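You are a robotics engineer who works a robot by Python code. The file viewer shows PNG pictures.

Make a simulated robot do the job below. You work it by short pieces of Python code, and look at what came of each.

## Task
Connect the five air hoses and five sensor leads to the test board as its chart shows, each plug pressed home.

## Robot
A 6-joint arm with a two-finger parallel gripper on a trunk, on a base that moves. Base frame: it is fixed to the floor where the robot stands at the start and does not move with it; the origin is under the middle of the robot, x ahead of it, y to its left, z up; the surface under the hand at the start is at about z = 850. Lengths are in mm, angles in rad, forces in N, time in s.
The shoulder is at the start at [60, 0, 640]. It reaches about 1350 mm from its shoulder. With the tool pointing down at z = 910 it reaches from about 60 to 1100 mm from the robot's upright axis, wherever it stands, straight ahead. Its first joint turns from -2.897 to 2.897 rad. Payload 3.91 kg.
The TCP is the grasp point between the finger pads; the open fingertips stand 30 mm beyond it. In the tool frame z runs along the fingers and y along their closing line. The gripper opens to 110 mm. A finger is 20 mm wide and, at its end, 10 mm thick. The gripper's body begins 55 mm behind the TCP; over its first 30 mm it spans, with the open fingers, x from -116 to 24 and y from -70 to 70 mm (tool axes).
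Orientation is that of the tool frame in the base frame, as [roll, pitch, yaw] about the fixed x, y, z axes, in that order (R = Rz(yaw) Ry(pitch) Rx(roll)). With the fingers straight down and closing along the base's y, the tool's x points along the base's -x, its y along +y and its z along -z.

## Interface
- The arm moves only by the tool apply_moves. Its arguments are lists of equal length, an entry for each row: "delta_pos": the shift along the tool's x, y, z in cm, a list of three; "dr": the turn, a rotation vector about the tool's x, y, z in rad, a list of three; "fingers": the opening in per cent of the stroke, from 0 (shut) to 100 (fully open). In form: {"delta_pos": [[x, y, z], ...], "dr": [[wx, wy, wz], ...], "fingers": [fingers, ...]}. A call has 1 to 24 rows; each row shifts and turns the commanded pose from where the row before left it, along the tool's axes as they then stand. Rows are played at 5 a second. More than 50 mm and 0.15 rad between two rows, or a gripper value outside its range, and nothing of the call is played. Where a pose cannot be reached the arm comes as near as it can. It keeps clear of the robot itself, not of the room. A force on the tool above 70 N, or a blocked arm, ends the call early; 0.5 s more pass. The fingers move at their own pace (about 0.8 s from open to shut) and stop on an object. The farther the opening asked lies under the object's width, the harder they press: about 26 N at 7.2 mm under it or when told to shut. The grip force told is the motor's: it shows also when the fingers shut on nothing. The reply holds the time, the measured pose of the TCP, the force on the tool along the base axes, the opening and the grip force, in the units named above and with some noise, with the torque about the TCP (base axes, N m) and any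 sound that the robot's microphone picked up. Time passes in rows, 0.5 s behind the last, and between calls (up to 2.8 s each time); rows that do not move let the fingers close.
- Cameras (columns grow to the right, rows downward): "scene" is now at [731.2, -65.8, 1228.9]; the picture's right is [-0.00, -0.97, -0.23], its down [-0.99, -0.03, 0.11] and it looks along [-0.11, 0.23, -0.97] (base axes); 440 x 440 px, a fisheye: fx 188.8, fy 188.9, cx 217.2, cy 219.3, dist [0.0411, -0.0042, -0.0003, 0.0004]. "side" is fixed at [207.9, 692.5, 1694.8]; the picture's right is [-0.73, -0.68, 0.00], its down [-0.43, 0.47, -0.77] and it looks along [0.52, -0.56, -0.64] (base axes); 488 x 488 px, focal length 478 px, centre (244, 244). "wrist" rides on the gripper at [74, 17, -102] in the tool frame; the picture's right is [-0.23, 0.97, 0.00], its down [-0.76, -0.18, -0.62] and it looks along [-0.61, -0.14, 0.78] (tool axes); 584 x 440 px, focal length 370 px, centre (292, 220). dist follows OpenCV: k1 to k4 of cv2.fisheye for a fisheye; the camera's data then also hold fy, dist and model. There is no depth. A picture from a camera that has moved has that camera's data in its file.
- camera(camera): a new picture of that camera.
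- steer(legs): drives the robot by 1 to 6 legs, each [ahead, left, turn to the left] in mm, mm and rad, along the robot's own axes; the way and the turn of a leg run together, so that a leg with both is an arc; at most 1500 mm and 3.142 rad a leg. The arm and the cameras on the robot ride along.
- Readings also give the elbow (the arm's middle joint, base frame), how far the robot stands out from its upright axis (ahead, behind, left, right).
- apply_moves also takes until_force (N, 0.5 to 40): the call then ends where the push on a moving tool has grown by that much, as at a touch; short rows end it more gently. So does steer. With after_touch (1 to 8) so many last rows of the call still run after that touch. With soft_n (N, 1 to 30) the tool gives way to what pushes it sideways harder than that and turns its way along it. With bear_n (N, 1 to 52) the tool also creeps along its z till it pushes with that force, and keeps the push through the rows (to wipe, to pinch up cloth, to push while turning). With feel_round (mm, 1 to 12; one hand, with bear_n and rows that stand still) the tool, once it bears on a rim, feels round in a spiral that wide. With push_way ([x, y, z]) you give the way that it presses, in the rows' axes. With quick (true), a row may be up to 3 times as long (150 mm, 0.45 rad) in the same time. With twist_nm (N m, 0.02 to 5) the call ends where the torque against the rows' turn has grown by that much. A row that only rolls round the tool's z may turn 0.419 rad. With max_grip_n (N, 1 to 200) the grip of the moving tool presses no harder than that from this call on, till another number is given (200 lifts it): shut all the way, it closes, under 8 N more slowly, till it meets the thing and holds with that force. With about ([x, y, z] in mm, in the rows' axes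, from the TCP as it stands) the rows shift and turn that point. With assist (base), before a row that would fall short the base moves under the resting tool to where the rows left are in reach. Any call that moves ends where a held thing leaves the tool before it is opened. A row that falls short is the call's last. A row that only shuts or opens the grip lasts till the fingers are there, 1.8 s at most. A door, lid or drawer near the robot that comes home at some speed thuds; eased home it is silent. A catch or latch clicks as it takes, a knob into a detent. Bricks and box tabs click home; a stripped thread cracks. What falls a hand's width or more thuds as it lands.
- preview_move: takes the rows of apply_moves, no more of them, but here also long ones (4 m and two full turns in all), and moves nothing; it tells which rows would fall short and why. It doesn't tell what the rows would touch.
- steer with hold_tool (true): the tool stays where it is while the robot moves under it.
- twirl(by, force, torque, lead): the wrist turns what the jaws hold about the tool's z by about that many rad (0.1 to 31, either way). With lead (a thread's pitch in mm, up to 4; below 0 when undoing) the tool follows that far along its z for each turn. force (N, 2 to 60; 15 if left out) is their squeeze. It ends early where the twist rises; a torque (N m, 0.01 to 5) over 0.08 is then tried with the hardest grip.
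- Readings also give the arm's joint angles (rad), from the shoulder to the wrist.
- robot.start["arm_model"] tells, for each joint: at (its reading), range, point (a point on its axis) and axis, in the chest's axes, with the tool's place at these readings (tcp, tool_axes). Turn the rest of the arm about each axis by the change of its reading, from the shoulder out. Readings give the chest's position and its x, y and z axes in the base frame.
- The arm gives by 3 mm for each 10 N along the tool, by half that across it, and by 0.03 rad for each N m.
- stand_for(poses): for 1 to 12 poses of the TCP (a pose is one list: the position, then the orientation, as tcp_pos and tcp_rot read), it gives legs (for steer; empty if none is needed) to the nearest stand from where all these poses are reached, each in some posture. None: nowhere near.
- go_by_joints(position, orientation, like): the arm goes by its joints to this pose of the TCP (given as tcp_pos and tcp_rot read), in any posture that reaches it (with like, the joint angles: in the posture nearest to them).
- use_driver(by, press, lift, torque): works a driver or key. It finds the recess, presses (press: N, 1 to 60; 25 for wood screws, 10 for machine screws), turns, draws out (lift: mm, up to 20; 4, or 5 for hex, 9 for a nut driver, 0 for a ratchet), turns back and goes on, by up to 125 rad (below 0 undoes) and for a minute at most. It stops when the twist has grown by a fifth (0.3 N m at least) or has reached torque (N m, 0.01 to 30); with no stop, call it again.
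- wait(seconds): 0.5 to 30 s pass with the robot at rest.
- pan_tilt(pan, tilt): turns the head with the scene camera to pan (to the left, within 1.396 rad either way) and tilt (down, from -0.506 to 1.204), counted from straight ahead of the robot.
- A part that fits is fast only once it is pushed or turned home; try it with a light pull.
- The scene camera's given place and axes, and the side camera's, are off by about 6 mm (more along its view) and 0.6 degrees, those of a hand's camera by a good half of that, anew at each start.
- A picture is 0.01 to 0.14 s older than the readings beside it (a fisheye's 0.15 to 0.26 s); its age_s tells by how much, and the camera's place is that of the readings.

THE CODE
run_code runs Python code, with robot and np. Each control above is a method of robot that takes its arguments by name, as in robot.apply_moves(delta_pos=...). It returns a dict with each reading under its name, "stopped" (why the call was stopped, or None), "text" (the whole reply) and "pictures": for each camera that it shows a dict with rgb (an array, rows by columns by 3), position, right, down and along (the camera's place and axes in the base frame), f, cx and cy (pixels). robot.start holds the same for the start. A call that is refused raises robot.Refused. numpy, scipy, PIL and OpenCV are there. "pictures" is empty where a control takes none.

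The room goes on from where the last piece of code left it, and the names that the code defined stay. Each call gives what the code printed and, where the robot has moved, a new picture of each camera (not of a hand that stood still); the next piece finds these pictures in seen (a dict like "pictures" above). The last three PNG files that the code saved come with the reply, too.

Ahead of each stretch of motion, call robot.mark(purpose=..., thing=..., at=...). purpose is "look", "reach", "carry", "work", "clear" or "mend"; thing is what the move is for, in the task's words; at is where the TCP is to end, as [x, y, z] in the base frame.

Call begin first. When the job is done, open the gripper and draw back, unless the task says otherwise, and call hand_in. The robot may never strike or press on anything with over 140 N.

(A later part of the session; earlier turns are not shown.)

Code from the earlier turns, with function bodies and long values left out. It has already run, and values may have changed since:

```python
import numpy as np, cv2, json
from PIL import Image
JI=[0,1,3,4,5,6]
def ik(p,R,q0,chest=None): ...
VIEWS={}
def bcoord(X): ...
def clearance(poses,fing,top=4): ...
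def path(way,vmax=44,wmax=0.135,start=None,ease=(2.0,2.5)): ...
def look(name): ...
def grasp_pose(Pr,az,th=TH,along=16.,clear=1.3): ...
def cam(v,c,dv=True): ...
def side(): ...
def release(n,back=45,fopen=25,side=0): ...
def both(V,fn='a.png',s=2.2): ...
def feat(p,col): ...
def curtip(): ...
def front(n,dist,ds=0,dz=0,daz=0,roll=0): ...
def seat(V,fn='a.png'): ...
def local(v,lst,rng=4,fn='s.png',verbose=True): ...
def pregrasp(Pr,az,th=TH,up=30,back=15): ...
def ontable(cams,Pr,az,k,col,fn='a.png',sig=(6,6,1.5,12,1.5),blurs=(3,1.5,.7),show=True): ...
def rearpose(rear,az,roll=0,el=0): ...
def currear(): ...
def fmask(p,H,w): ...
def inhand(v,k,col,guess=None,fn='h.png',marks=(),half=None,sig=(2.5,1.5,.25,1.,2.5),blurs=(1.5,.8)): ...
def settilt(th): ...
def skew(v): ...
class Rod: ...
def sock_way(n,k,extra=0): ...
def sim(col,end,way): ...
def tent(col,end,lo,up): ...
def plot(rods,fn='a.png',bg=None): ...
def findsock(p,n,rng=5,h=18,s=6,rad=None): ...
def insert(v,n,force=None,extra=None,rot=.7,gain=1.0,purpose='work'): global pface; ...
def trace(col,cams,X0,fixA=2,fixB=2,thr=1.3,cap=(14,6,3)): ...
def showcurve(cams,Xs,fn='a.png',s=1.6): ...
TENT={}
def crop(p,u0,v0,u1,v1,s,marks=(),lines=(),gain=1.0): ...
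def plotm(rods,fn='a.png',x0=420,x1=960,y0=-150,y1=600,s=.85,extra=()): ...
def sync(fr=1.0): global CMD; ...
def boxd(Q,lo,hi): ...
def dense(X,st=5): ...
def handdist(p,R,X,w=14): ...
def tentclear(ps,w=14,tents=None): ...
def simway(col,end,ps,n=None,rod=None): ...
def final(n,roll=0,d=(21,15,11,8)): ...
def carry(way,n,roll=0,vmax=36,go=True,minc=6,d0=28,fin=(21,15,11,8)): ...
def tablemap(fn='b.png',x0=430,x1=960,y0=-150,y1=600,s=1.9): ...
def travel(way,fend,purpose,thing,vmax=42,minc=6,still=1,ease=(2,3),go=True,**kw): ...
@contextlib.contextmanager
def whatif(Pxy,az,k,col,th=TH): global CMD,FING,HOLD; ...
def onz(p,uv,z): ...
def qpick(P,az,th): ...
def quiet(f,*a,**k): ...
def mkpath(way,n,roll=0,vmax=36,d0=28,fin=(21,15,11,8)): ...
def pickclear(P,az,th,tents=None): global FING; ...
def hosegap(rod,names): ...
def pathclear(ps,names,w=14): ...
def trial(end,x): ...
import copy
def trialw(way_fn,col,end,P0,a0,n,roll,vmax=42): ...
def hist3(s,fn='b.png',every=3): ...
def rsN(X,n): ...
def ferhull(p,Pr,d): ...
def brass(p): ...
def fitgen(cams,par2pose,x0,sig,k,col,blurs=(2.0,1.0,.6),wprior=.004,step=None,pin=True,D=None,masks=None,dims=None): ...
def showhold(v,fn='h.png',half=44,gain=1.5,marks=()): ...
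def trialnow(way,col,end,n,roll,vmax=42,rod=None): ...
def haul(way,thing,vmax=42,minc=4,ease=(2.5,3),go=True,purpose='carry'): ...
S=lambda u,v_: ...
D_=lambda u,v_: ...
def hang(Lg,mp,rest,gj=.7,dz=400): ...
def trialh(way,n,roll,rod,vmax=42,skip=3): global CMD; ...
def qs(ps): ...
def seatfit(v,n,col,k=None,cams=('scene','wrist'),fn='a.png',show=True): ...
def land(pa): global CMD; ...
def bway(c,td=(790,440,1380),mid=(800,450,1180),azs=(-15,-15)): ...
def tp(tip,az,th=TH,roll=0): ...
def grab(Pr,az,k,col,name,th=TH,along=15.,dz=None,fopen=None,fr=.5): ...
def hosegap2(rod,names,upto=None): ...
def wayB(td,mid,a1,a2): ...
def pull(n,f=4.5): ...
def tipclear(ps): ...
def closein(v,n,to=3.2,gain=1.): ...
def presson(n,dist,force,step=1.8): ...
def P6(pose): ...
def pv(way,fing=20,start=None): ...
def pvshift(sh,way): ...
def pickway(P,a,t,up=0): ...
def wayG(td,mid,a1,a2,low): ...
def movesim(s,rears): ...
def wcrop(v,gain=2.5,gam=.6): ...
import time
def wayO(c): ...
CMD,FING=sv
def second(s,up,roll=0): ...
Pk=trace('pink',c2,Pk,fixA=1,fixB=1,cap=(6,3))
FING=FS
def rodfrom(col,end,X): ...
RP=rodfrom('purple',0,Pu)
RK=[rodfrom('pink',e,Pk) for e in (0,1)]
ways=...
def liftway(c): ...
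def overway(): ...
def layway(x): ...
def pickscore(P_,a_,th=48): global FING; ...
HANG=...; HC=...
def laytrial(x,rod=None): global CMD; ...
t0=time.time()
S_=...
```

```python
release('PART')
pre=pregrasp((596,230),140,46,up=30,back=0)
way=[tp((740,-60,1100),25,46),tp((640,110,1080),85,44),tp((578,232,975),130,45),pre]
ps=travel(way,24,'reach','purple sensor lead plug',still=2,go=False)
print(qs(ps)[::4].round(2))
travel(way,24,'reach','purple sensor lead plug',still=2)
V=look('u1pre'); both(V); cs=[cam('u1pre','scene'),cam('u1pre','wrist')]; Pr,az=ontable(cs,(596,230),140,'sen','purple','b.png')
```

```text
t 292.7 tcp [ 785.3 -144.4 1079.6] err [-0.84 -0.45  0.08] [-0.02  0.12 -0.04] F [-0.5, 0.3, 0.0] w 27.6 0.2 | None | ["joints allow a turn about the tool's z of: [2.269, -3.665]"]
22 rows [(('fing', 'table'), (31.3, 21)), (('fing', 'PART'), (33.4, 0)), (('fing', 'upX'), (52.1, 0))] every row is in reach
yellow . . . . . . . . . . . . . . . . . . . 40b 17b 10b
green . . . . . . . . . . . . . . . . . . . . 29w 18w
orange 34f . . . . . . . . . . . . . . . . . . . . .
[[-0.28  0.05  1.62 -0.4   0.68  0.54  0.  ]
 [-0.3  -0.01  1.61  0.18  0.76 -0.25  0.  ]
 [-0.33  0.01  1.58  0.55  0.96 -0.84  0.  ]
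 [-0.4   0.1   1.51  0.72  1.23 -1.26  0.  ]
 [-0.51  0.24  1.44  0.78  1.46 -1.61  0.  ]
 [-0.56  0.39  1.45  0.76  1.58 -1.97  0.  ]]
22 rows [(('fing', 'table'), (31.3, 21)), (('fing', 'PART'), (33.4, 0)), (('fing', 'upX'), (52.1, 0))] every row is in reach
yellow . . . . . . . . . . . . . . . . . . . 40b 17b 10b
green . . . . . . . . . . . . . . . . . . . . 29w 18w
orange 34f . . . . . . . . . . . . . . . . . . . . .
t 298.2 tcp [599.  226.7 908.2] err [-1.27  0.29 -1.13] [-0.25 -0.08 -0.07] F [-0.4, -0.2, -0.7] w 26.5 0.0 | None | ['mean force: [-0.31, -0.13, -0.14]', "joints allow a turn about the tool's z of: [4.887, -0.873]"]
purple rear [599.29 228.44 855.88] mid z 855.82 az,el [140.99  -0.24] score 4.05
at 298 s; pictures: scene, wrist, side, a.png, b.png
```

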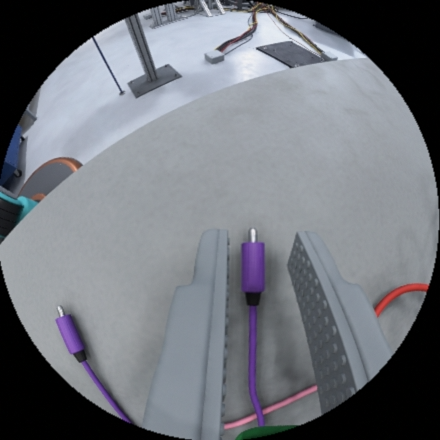

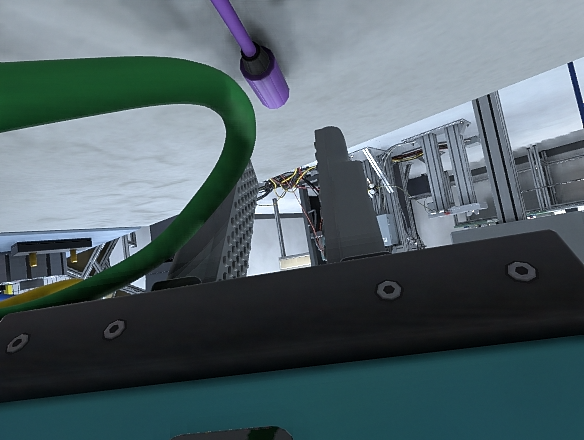

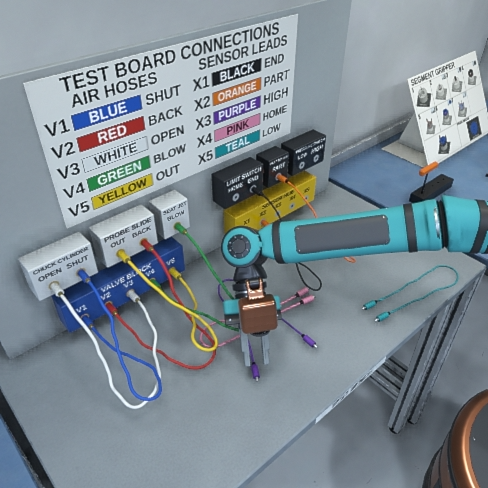

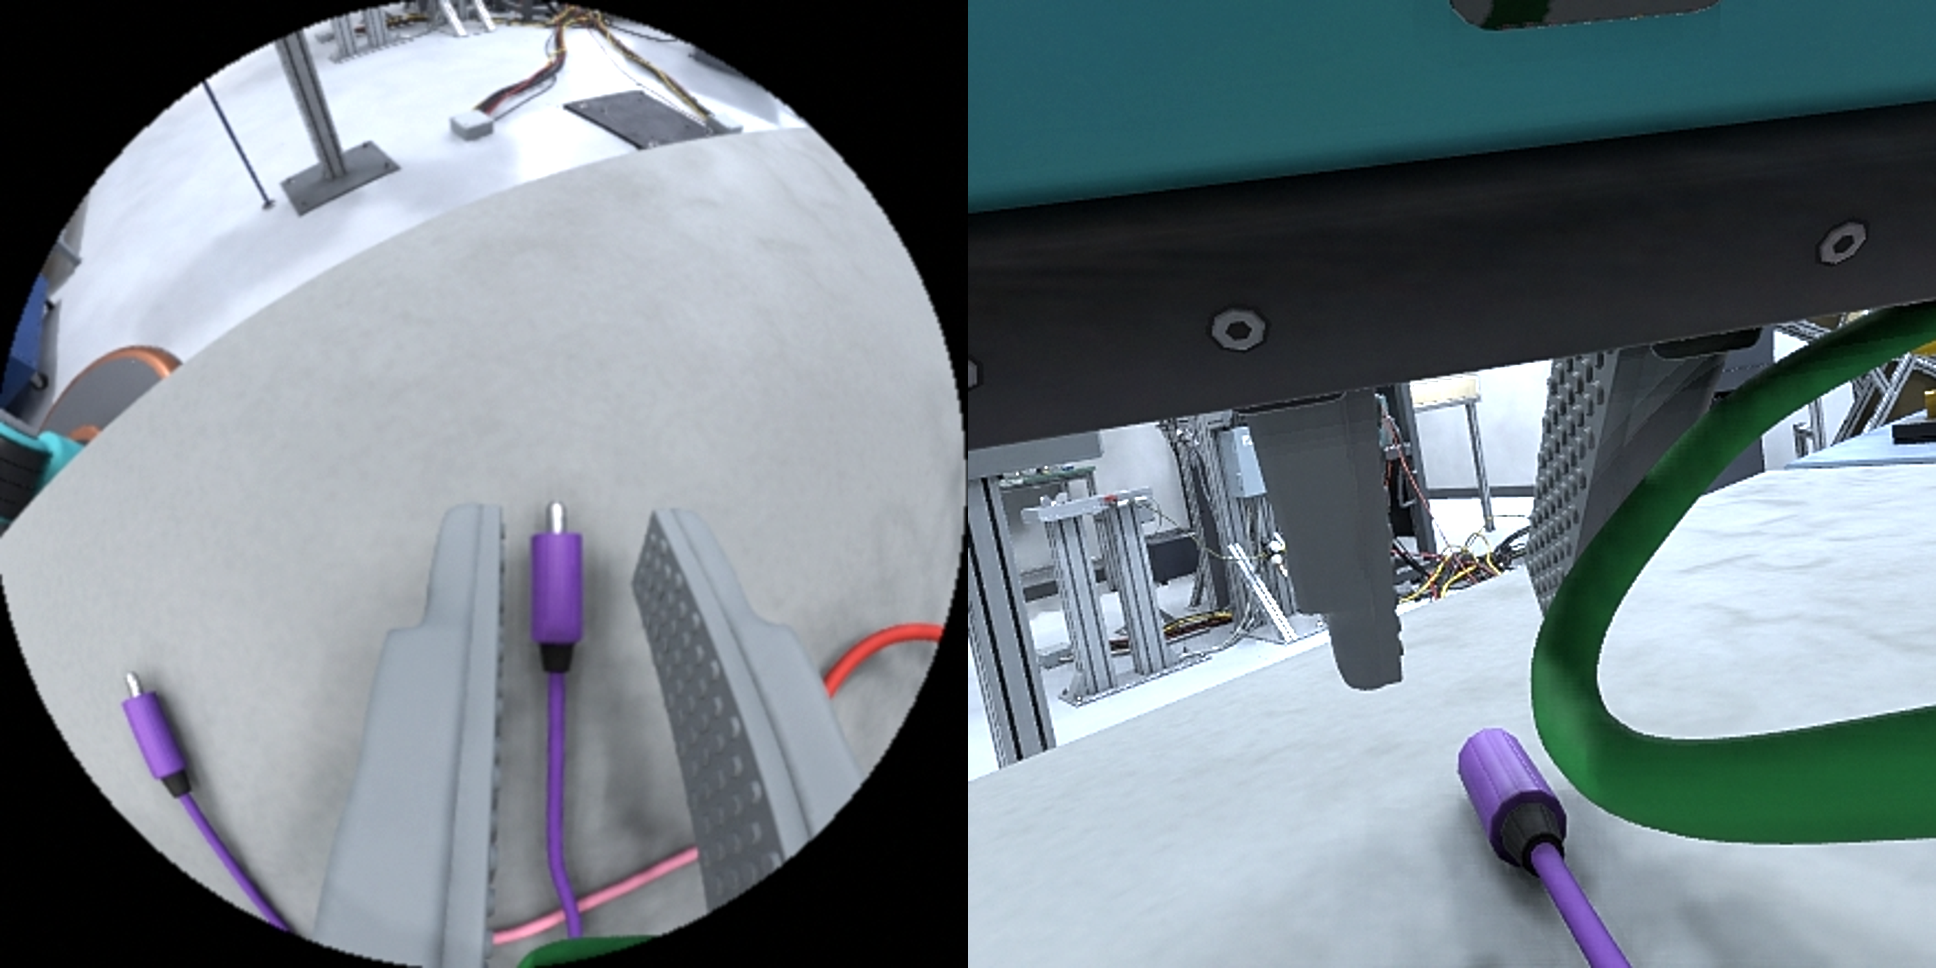

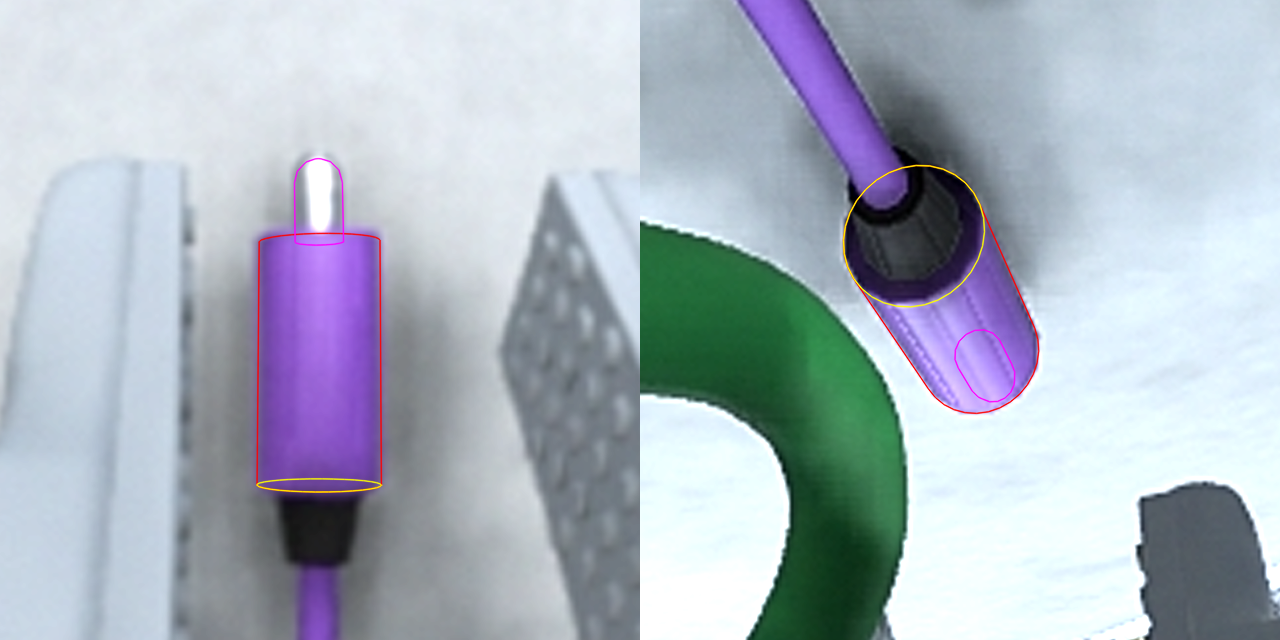

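```python
r=grab(Pr,az,'sen','purple','u1held',th=47,along=13.6,dz=0,fr=.8); both(VIEWS['u1held'])
```

```text
[(('fing', 'table'), (1.3, 3)), (('wcam', 'table'), (26.2, 3)), (('body', 'table'), (49.0, 3)), (('wrist', 'BLOW'), (71.3, 2)), (('head', 'table'), (97.1, 3))]
red . 36b 27b 22b
yellow 8b 5b 2b -1b
green 11w -1w -6w -9w
t 300.4 tcp [605.5 222.5 880.4] err [-0.27 -0.69  1.33] [ 0.2  -0.04  0.31] F [-0.3, -0.1, -0.2] w 12.7 25.8 | None | ['mean force: [-0.03, -0.15, -0.13]', "joints allow a turn about the tool's z of: [5.061, -0.873]"]
change fwd,up,side,yaw,pitch [ 1.12 -0.32  0.09 -0.28  1.11] score 2.47
hold rear [10.48  0.13 22.71] tilt 45.9 yaw -0.3
(array([598.05, 228.4 , 857.26]), array([141. ,   1.2]))
at 300 s; pictures: scene, wrist, side, h.png, a.png
```

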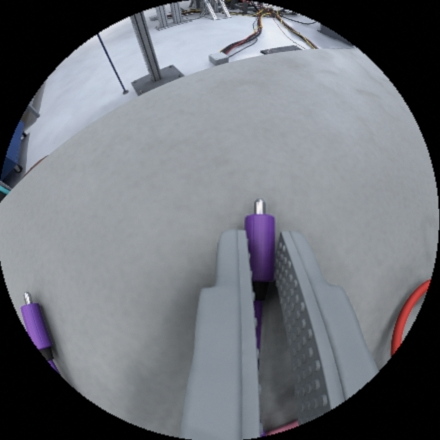

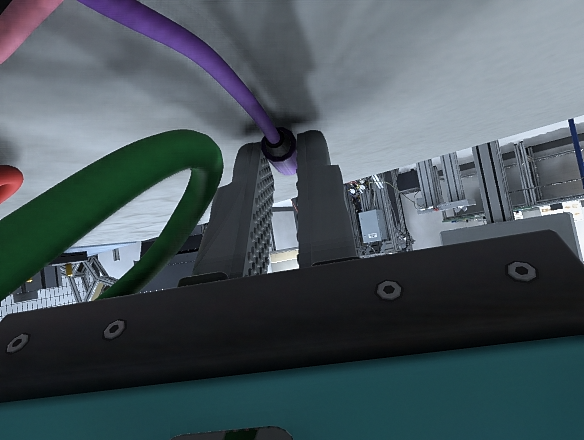

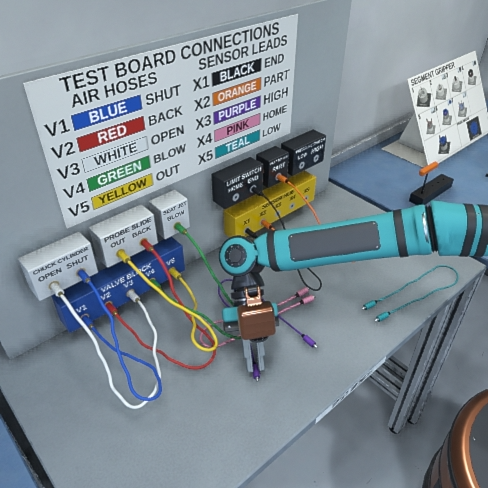

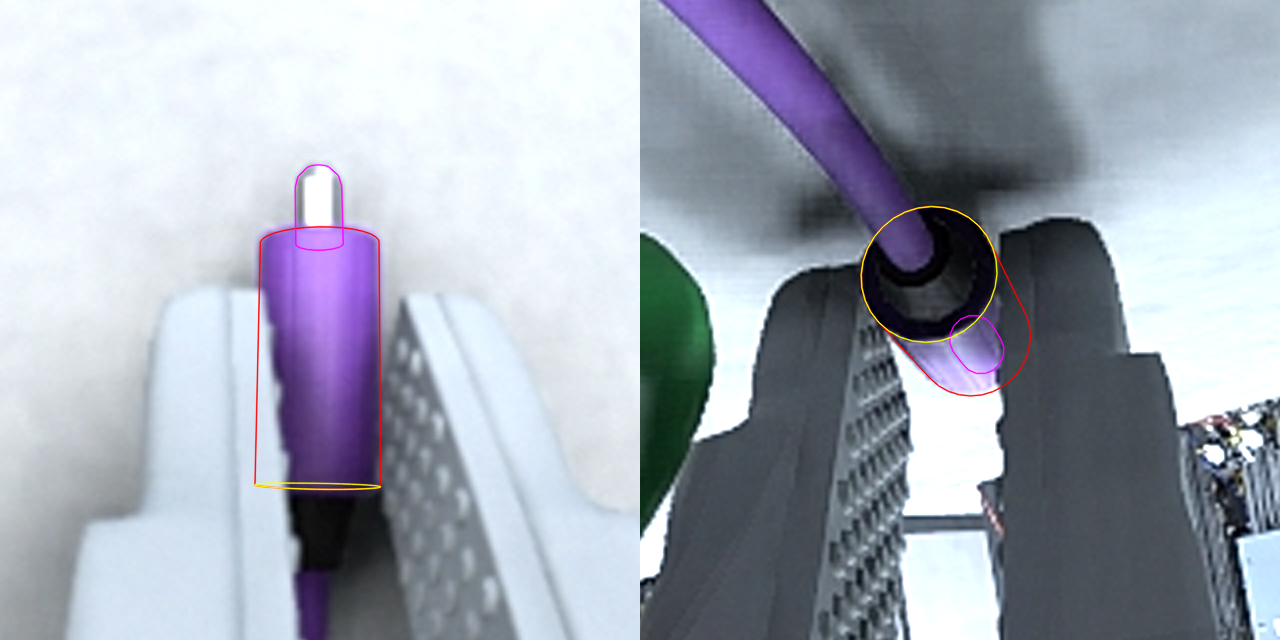

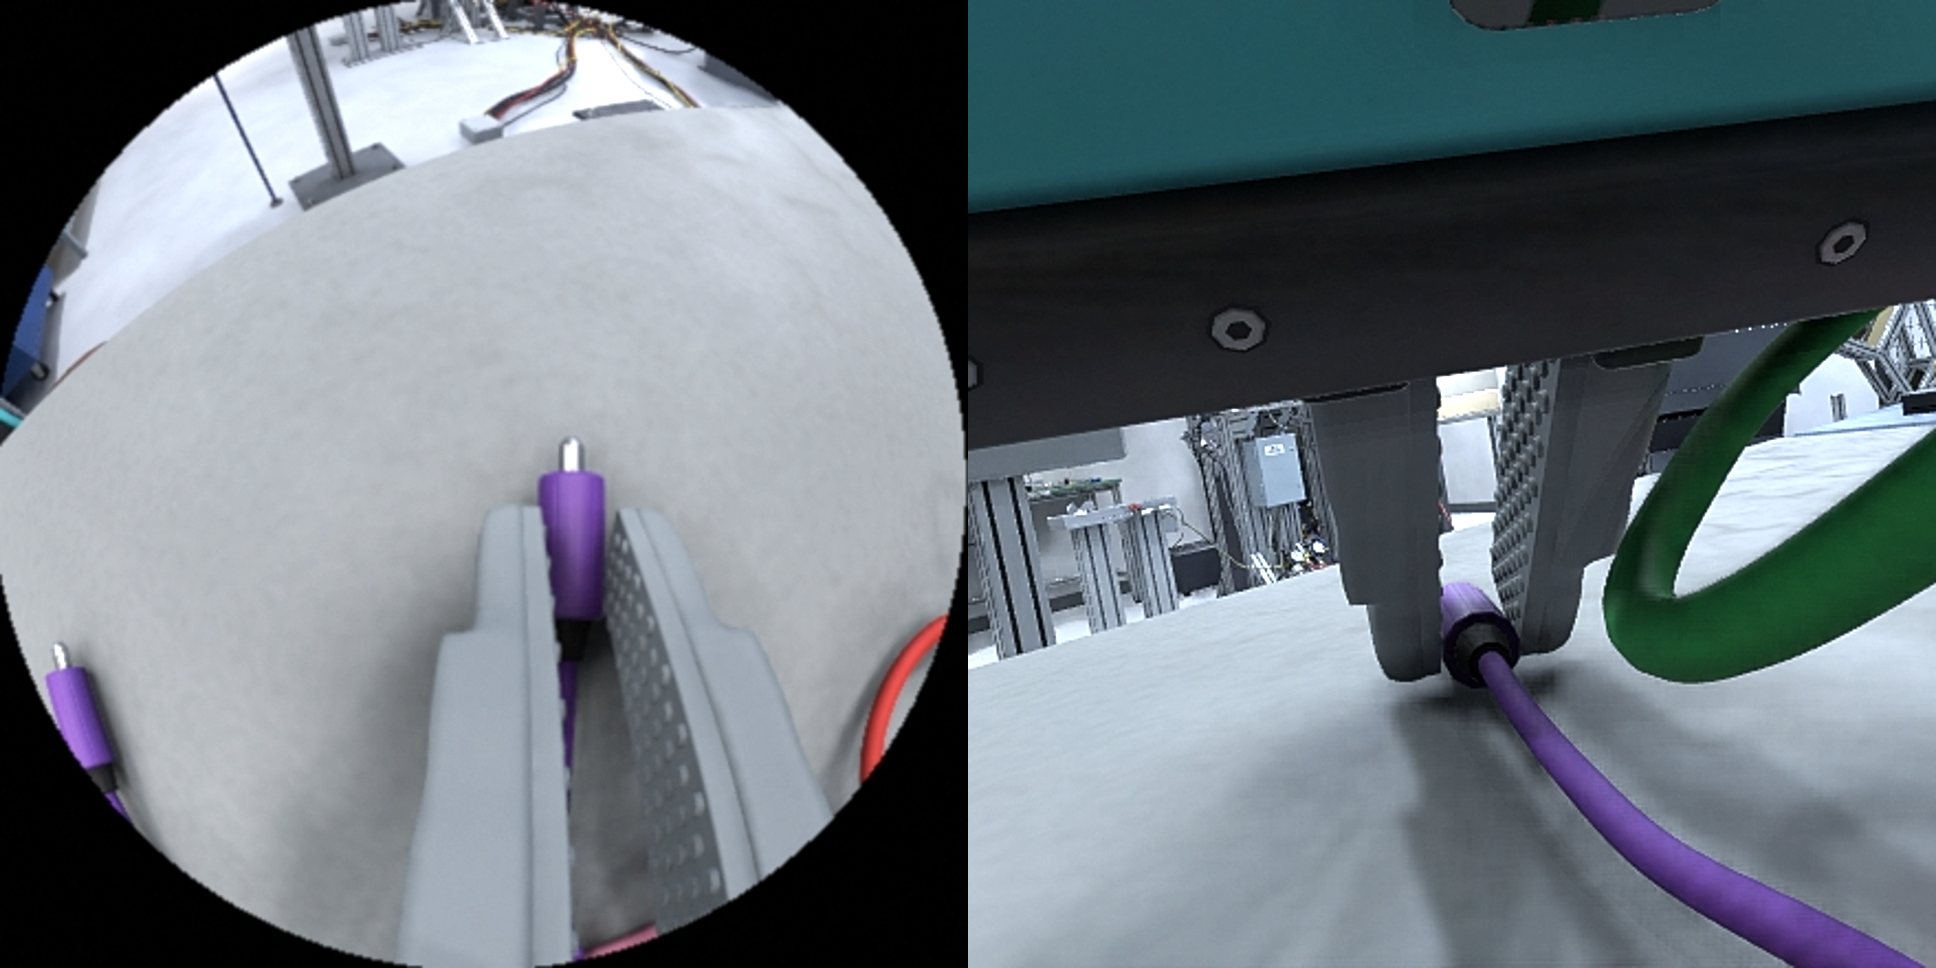

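```python
print(clearance([front('X3',-9.5,roll=40)],12,5))
c=currear(); RREL=CMD[1].T@RP.R[0]
way=[rearpose(c+[-5,-8,12],141),rearpose([586,170,905],138),rearpose([625,125,1020],122),rearpose([705,125,1175],100,0,6)]
ps=haul(way,'purple sensor lead to X3',go=False,minc=2); S1=simway('purple',0,ps,None,rod=copy.deepcopy(RP)); print(hosegap2(S1,['green','black']))
haul(way,'purple sensor lead to X3',minc=2)
V=look('u1a'); Image.fromarray(crop(V['pics']['side'],170,60,370,400,4,marks=S1.X())).save('c.png'); both(V)
```

```text
[(('fing', 'hub'), (7.4, 0)), (('head', 'hub'), (8.4, 0)), (('head', 'upX'), (9.8, 0)), (('body', 'PART'), (20.3, 0)), (('fing', 'X2'), (32.5, 0))]
11 rows [(('fing', 'table'), (15.4, 0)), (('wcam', 'table'), (43.1, 0)), (('body', 'table'), (64.6, 0))] every row is in reach
black . . 19c 15c . . . . . . .
yellow 13b . . . . . . . . . .
green 4w 20b 32b . . . . . . . .
{'green': '13 17 39 . . . . . . . . .', 'black': '. . . . . . . . . . . .'}
11 rows [(('fing', 'table'), (15.4, 0)), (('wcam', 'table'), (43.1, 0)), (('body', 'table'), (64.6, 0))] every row is in reach
black . . 19c 15c . . . . . . .
yellow 13b . . . . . . . . . .
green 4w 20b 32b . . . . . . . .
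t 303.8 tcp [ 706.8  115.  1196.1] err [-0.34  1.2  -1.16] [-0.08 -0.06 -0.15] F [-1.0, -0.3, 0.6] w 12.7 26.0 | None | ["joints allow a turn about the tool's z of: [4.189, -1.571]"]
at 304 s; pictures: scene, wrist, side, c.png, a.png
```

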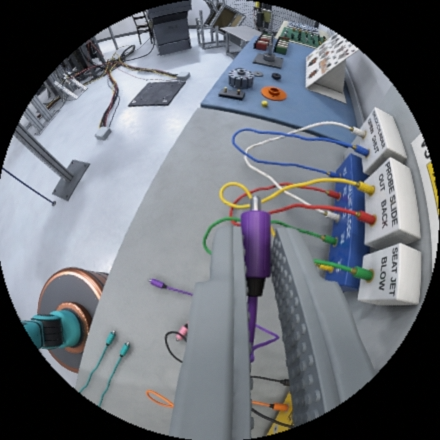

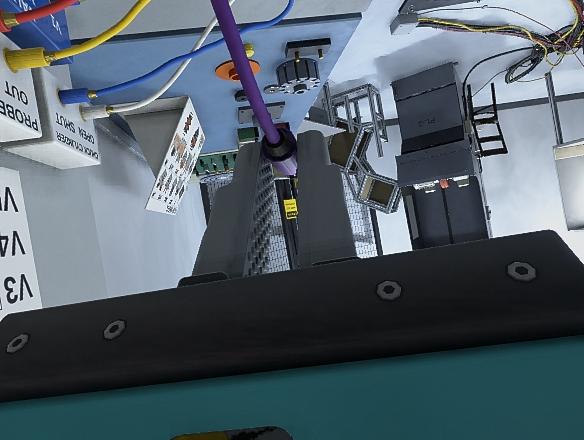

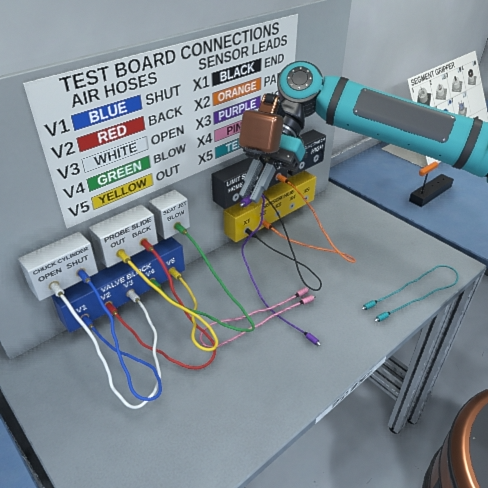

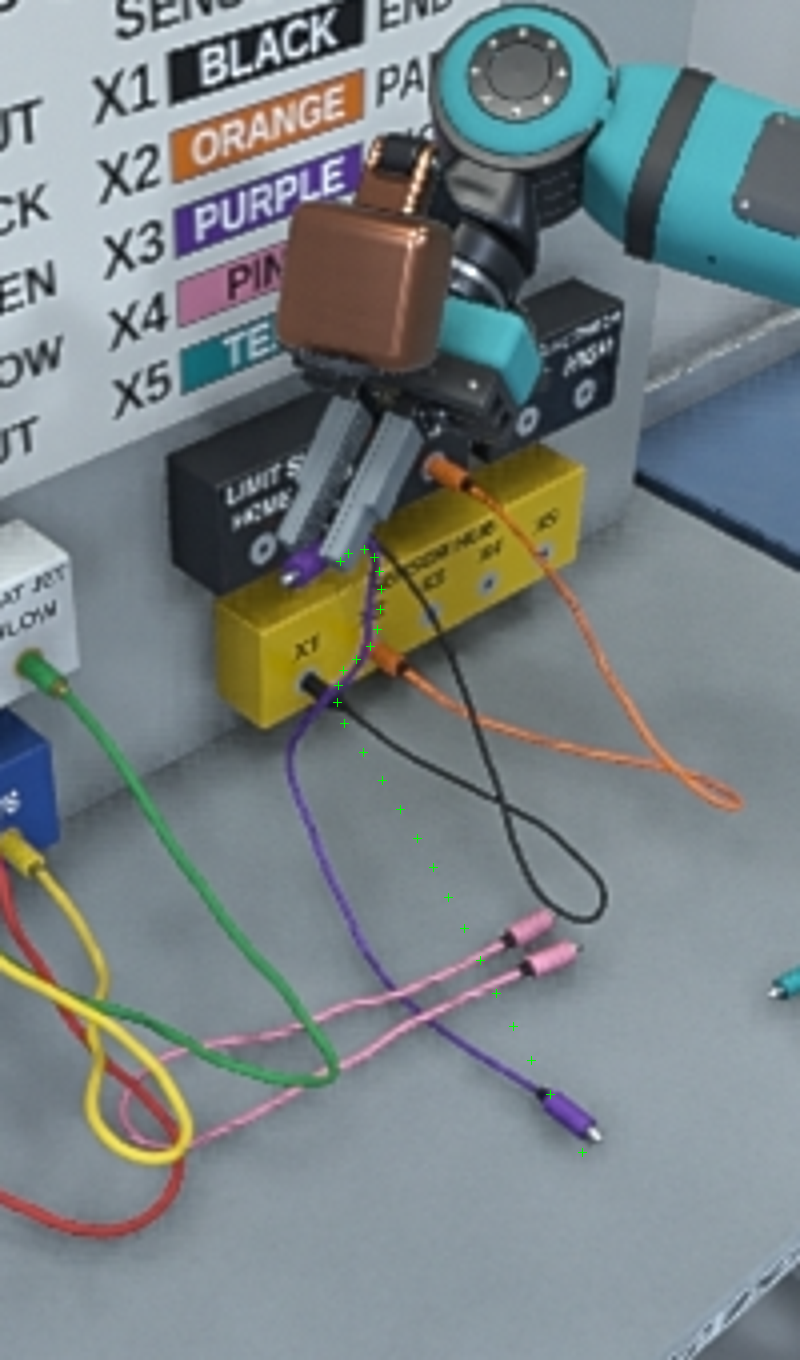

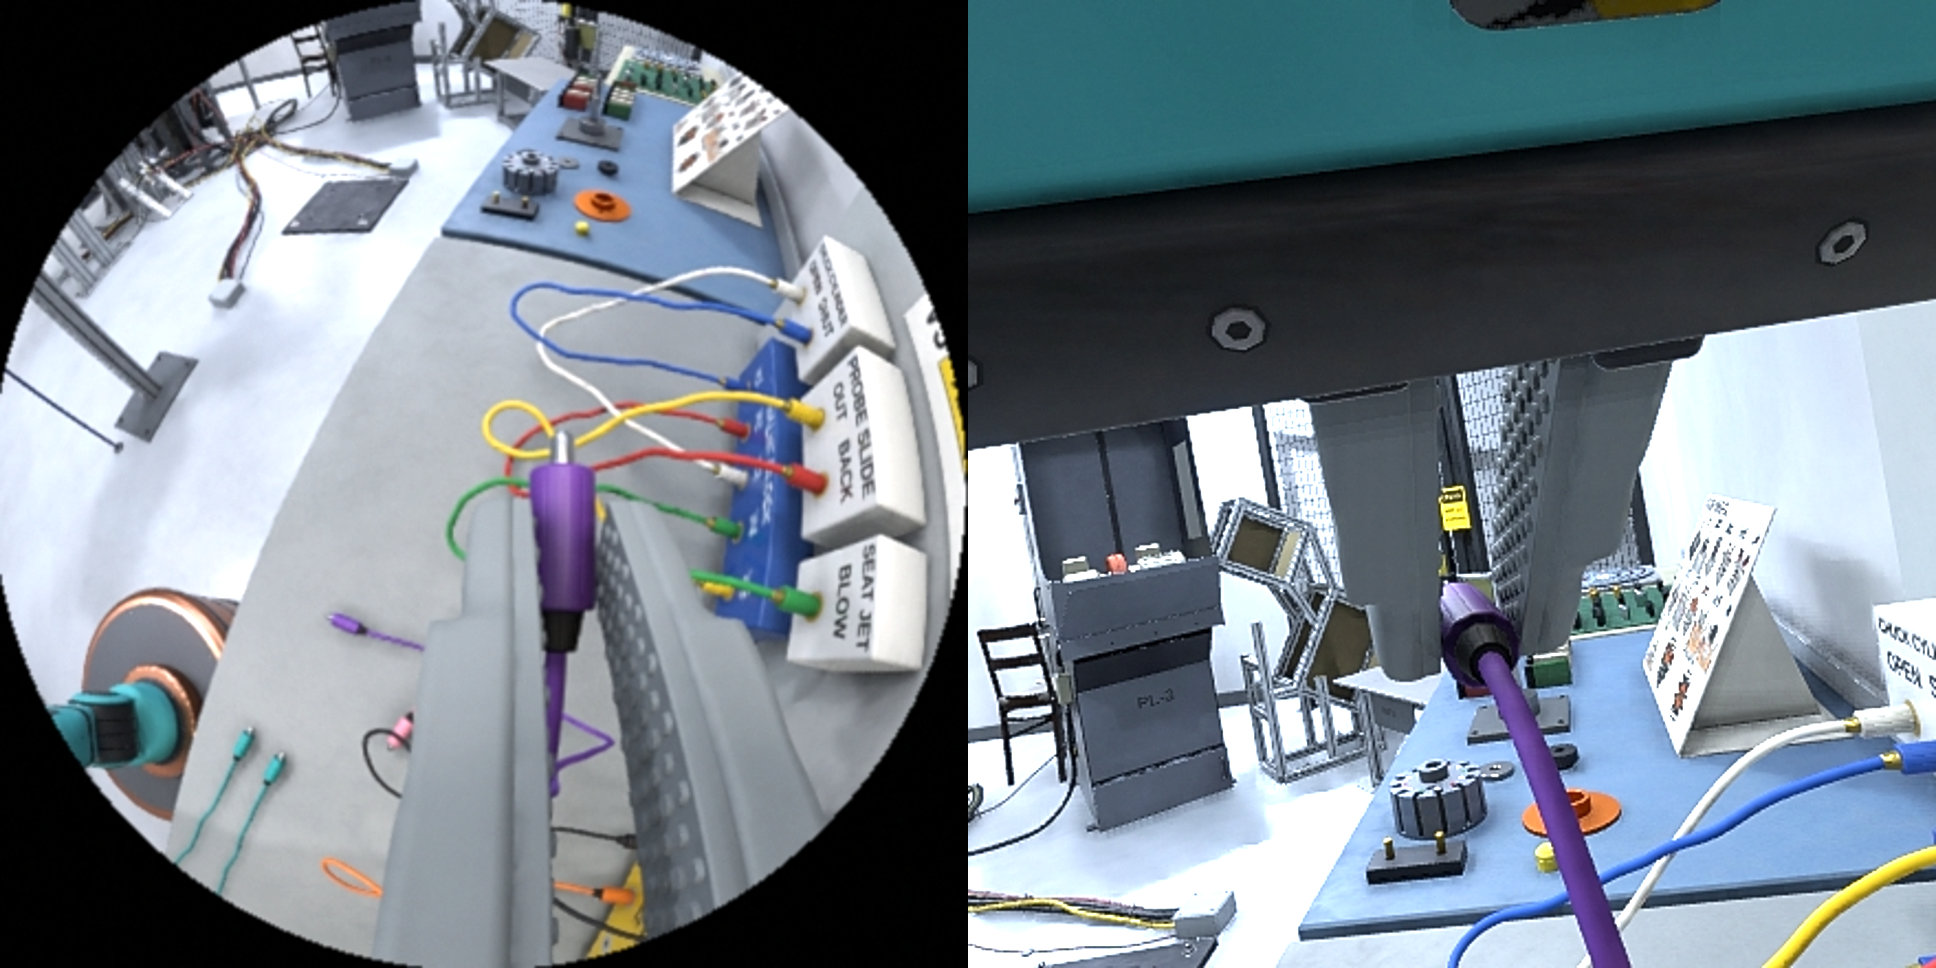

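```python
way=[rearpose([780,122,1255],85,0,12),rearpose([812,118,1340],70,0,18),rearpose([795,115,1415],56,0,20)]
ps=haul(way,'purple sensor lead to X3',go=False,vmax=26); S2=simway('purple',0,ps,None,rod=copy.deepcopy(S1)); print(hosegap2(S2,['green','black'])); print(np.array([X[-1] for X in S2.hist]).round(0).tolist())
haul(way,'purple sensor lead to X3',vmax=26)
V=look('u1b'); Image.fromarray(crop(V['pics']['side'],170,30,370,400,3.5,marks=S2.X())).save('c.png'); both(V)
```

```text
13 rows [(('body', 'board'), (67.4, 7)), (('wrist', 'board'), (91.9, 4)), (('head', 'board'), (103.0, 8))] every row is in reach
{'green': '. . . . . . . . . . . . . .', 'black': '. . . . . . . . . . . . . .'}
[[540.0, 105.0, 852.0], [540.0, 105.0, 852.0], [540.0, 104.0, 853.0], [554.0, 101.0, 853.0], [583.0, 94.0, 853.0], [614.0, 88.0, 853.0], [649.0, 82.0, 854.0], [693.0, 76.0, 854.0], [754.0, 75.0, 856.0], [750.0, 81.0, 880.0], [742.0, 85.0, 904.0], [735.0, 88.0, 918.0], [731.0, 89.0, 926.0], [731.0, 90.0, 926.0]]
13 rows [(('body', 'board'), (67.4, 7)), (('wrist', 'board'), (91.9, 4)), (('head', 'board'), (103.0, 8))] every row is in reach
t 307.0 tcp [ 786.4  102.9 1434.1] err [0.47 1.62 0.26] [ 0.14  0.1  -0.03] F [-0.7, 0.5, 0.0] w 12.7 26.3 | None | ["joints allow a turn about the tool's z of: [3.491, -2.443]"]
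at 309 s; pictures: scene, wrist, side, c.png, a.png
```

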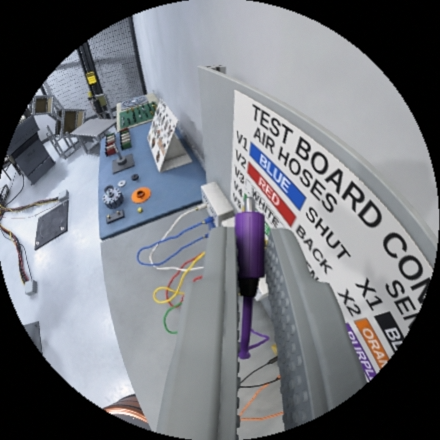

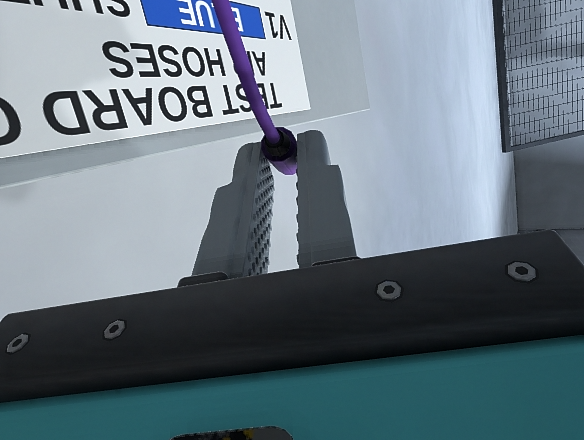

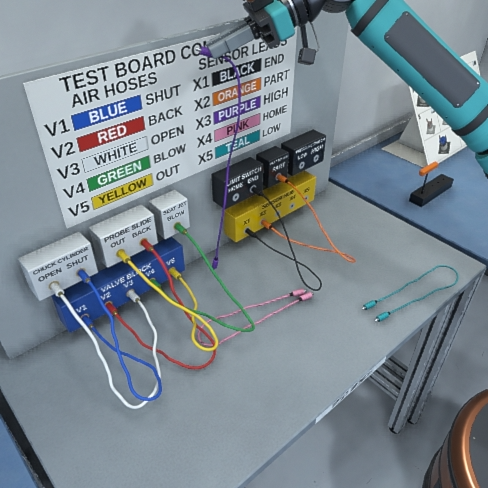

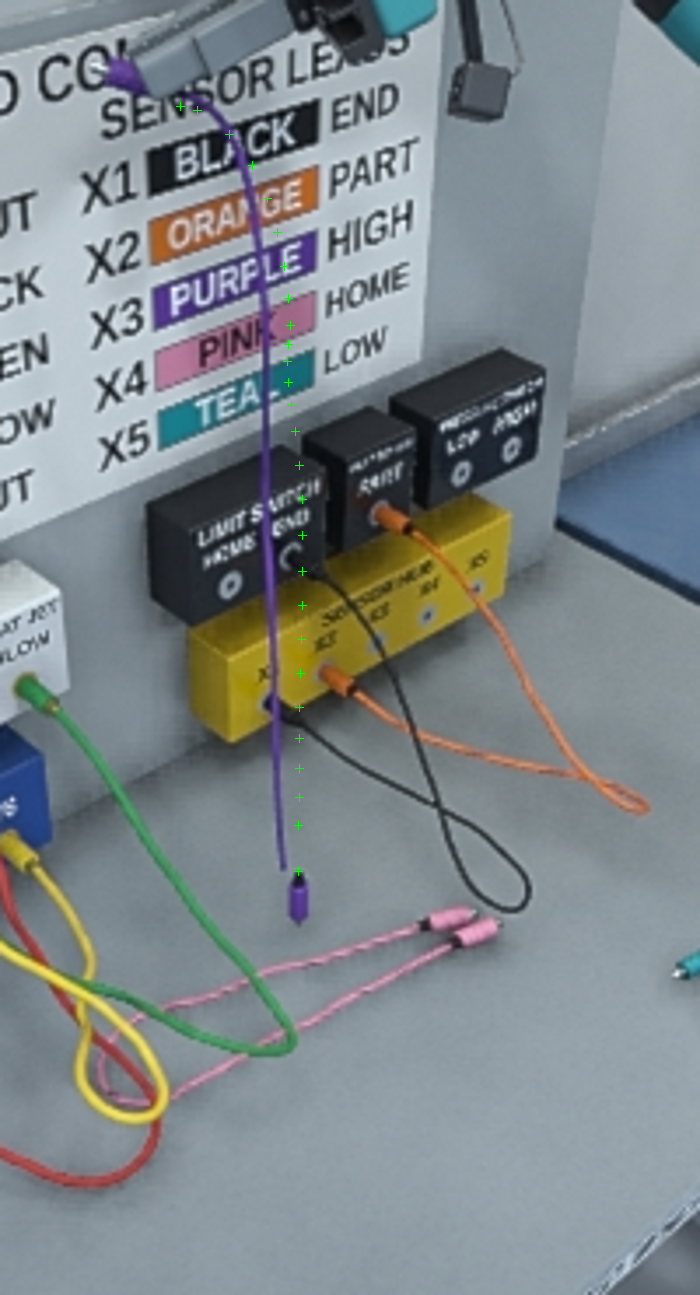

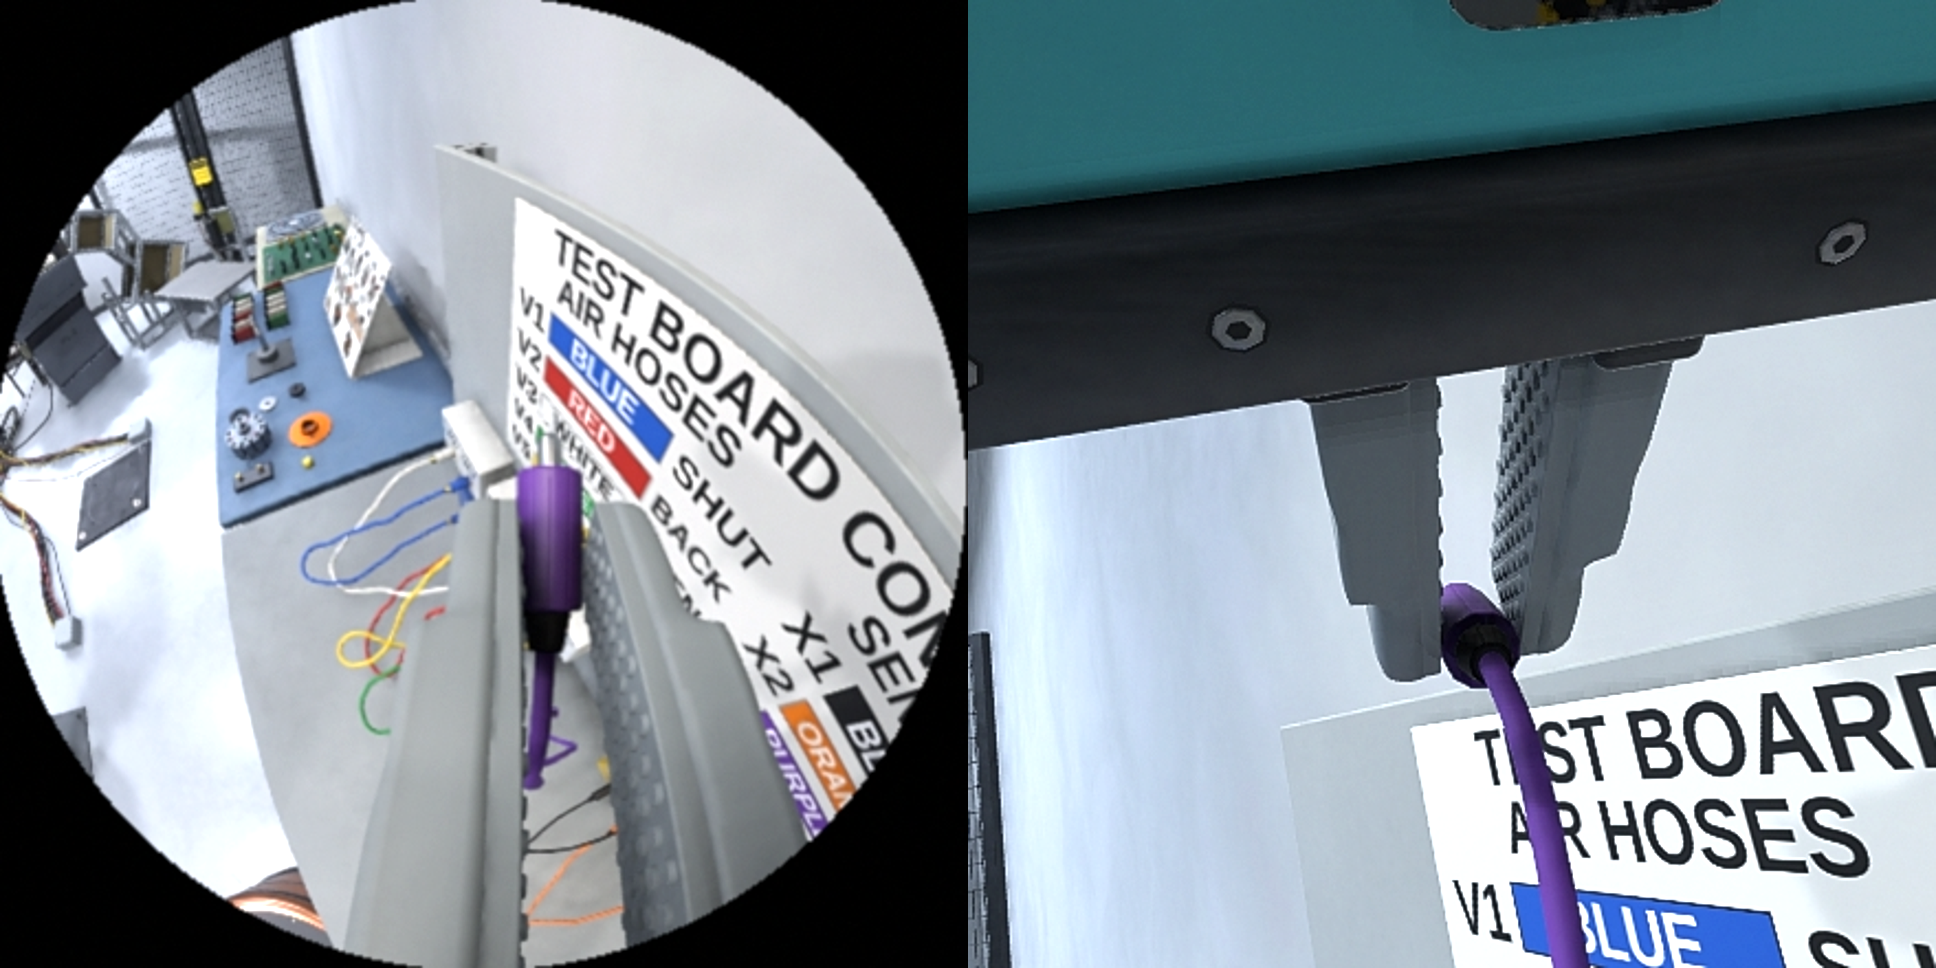

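```python
def overway(): return [rearpose([715,45,1468],35,0,20),rearpose([680,-120,1482],18,0,20)]
def laytrial(x,**par):
    rod=copy.deepcopy(S2)
    if 'mu' in par: rod.mu=par['mu']
    if 'k' in par: rod.k=rod.k*par['k']
    ps=mkpath(overway()+layway(x),'X3',40,vmax=42); s=simway('purple',0,ps,'X3',rod=rod); s.ps=ps
    P_,a_=s.loose(); A=np.concatenate(s.hist); low=A[A[:,2]<868]; c,cl=pickscore(P_,a_); cl=[v[0] for k,v in cl if k[1]!='table']
    E=np.array([X[-1] for X in s.hist]); td=E[E[:,2]<858][0]
    s.info=dict(x=np.round(x).astype(int).tolist(),n=len(ps),td=td[:2].round().tolist(),P=P_[:2].round().tolist(),az=round(a_),pick=round(c),rig=min(cl),ymin=round(low[:,1].min()),xmin=round(low[:,0].min()),nmax=round(bcoord(low)[:,0].max()),org=min(int(a) for a in hosegap2(s,['orange'],len(ps)-12)['orange'].replace('.','99').split()))
    return s
S_=[laytrial(np.array(x,float)) for x in ([680,-275,15,705,-255,15,745,-215,8,3],[690,-290,10,700,-255,0,740,-215,0,0],[700,-290,10,720,-260,10,750,-215,5,3],[690,-270,25,720,-250,25,755,-215,12,5],[700,-300,0,705,-260,-10,740,-215,-5,0],[680,-280,15,695,-260,5,735,-220,0,0])]
for s in S_: print(s.info)
plotm(S_,'c.png',x0=400,x1=960,y0=-450,y1=280)
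```

```text
{'x': [680, -275, 15, 705, -255, 15, 745, -215, 8, 3], 'n': 31, 'td': [613.0, -253.0], 'P': [571.0, -253.0], 'az': 137, 'pick': 65, 'rig': 91.4, 'ymin': -431, 'xmin': 552, 'nmax': -43, 'org': 99}
{'x': [690, -290, 10, 700, -255, 0, 740, -215, 0, 0], 'n': 31, 'td': [625.0, -260.0], 'P': [627.0, -261.0], 'az': -106, 'pick': -18, 'rig': 90.9, 'ymin': -287, 'xmin': 581, 'nmax': -177, 'org': 99}
{'x': [700, -290, 10, 720, -260, 10, 750, -215, 5, 3], 'n': 31, 'td': [637.0, -261.0], 'P': [576.0, -251.0], 'az': 136, 'pick': 63, 'rig': 88.9, 'ymin': -431, 'xmin': 557, 'nmax': -41, 'org': 99}
{'x': [690, -270, 25, 720, -250, 25, 755, -215, 12, 5], 'n': 31, 'td': [622.0, -260.0], 'P': [591.0, -267.0], 'az': 140, 'pick': 73, 'rig': 70.2, 'ymin': -424, 'xmin': 571, 'nmax': -15, 'org': 99}
{'x': [700, -300, 0, 705, -260, -10, 740, -215, -5, 0], 'n': 31, 'td': [641.0, -258.0], 'P': [642.0, -262.0], 'az': -99, 'pick': -21, 'rig': 95.0, 'ymin': -288, 'xmin': 571, 'nmax': -177, 'org': 99}
{'x': [680, -280, 15, 695, -260, 5, 735, -220, 0, 0], 'n': 30, 'td': [613.0, -257.0], 'P': [552.0, -243.0], 'az': 137, 'pick': 54, 'rig': 110.4, 'ymin': -433, 'xmin': 532, 'nmax': -63, 'org': 99}
0 purple loose [ 571.41 -253.27  853.42] 137
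1 purple loose [ 627.39 -261.4   853.43] -106
2 purple loose [ 576.39 -251.27  853.42] 136
3 purple loose [ 591.36 -267.06  853.42] 140
4 purple loose [ 642.43 -261.74  853.42] -99
5 purple loose [ 551.71 -242.53  853.42] 137
at 309 s; pictures: c.png
```

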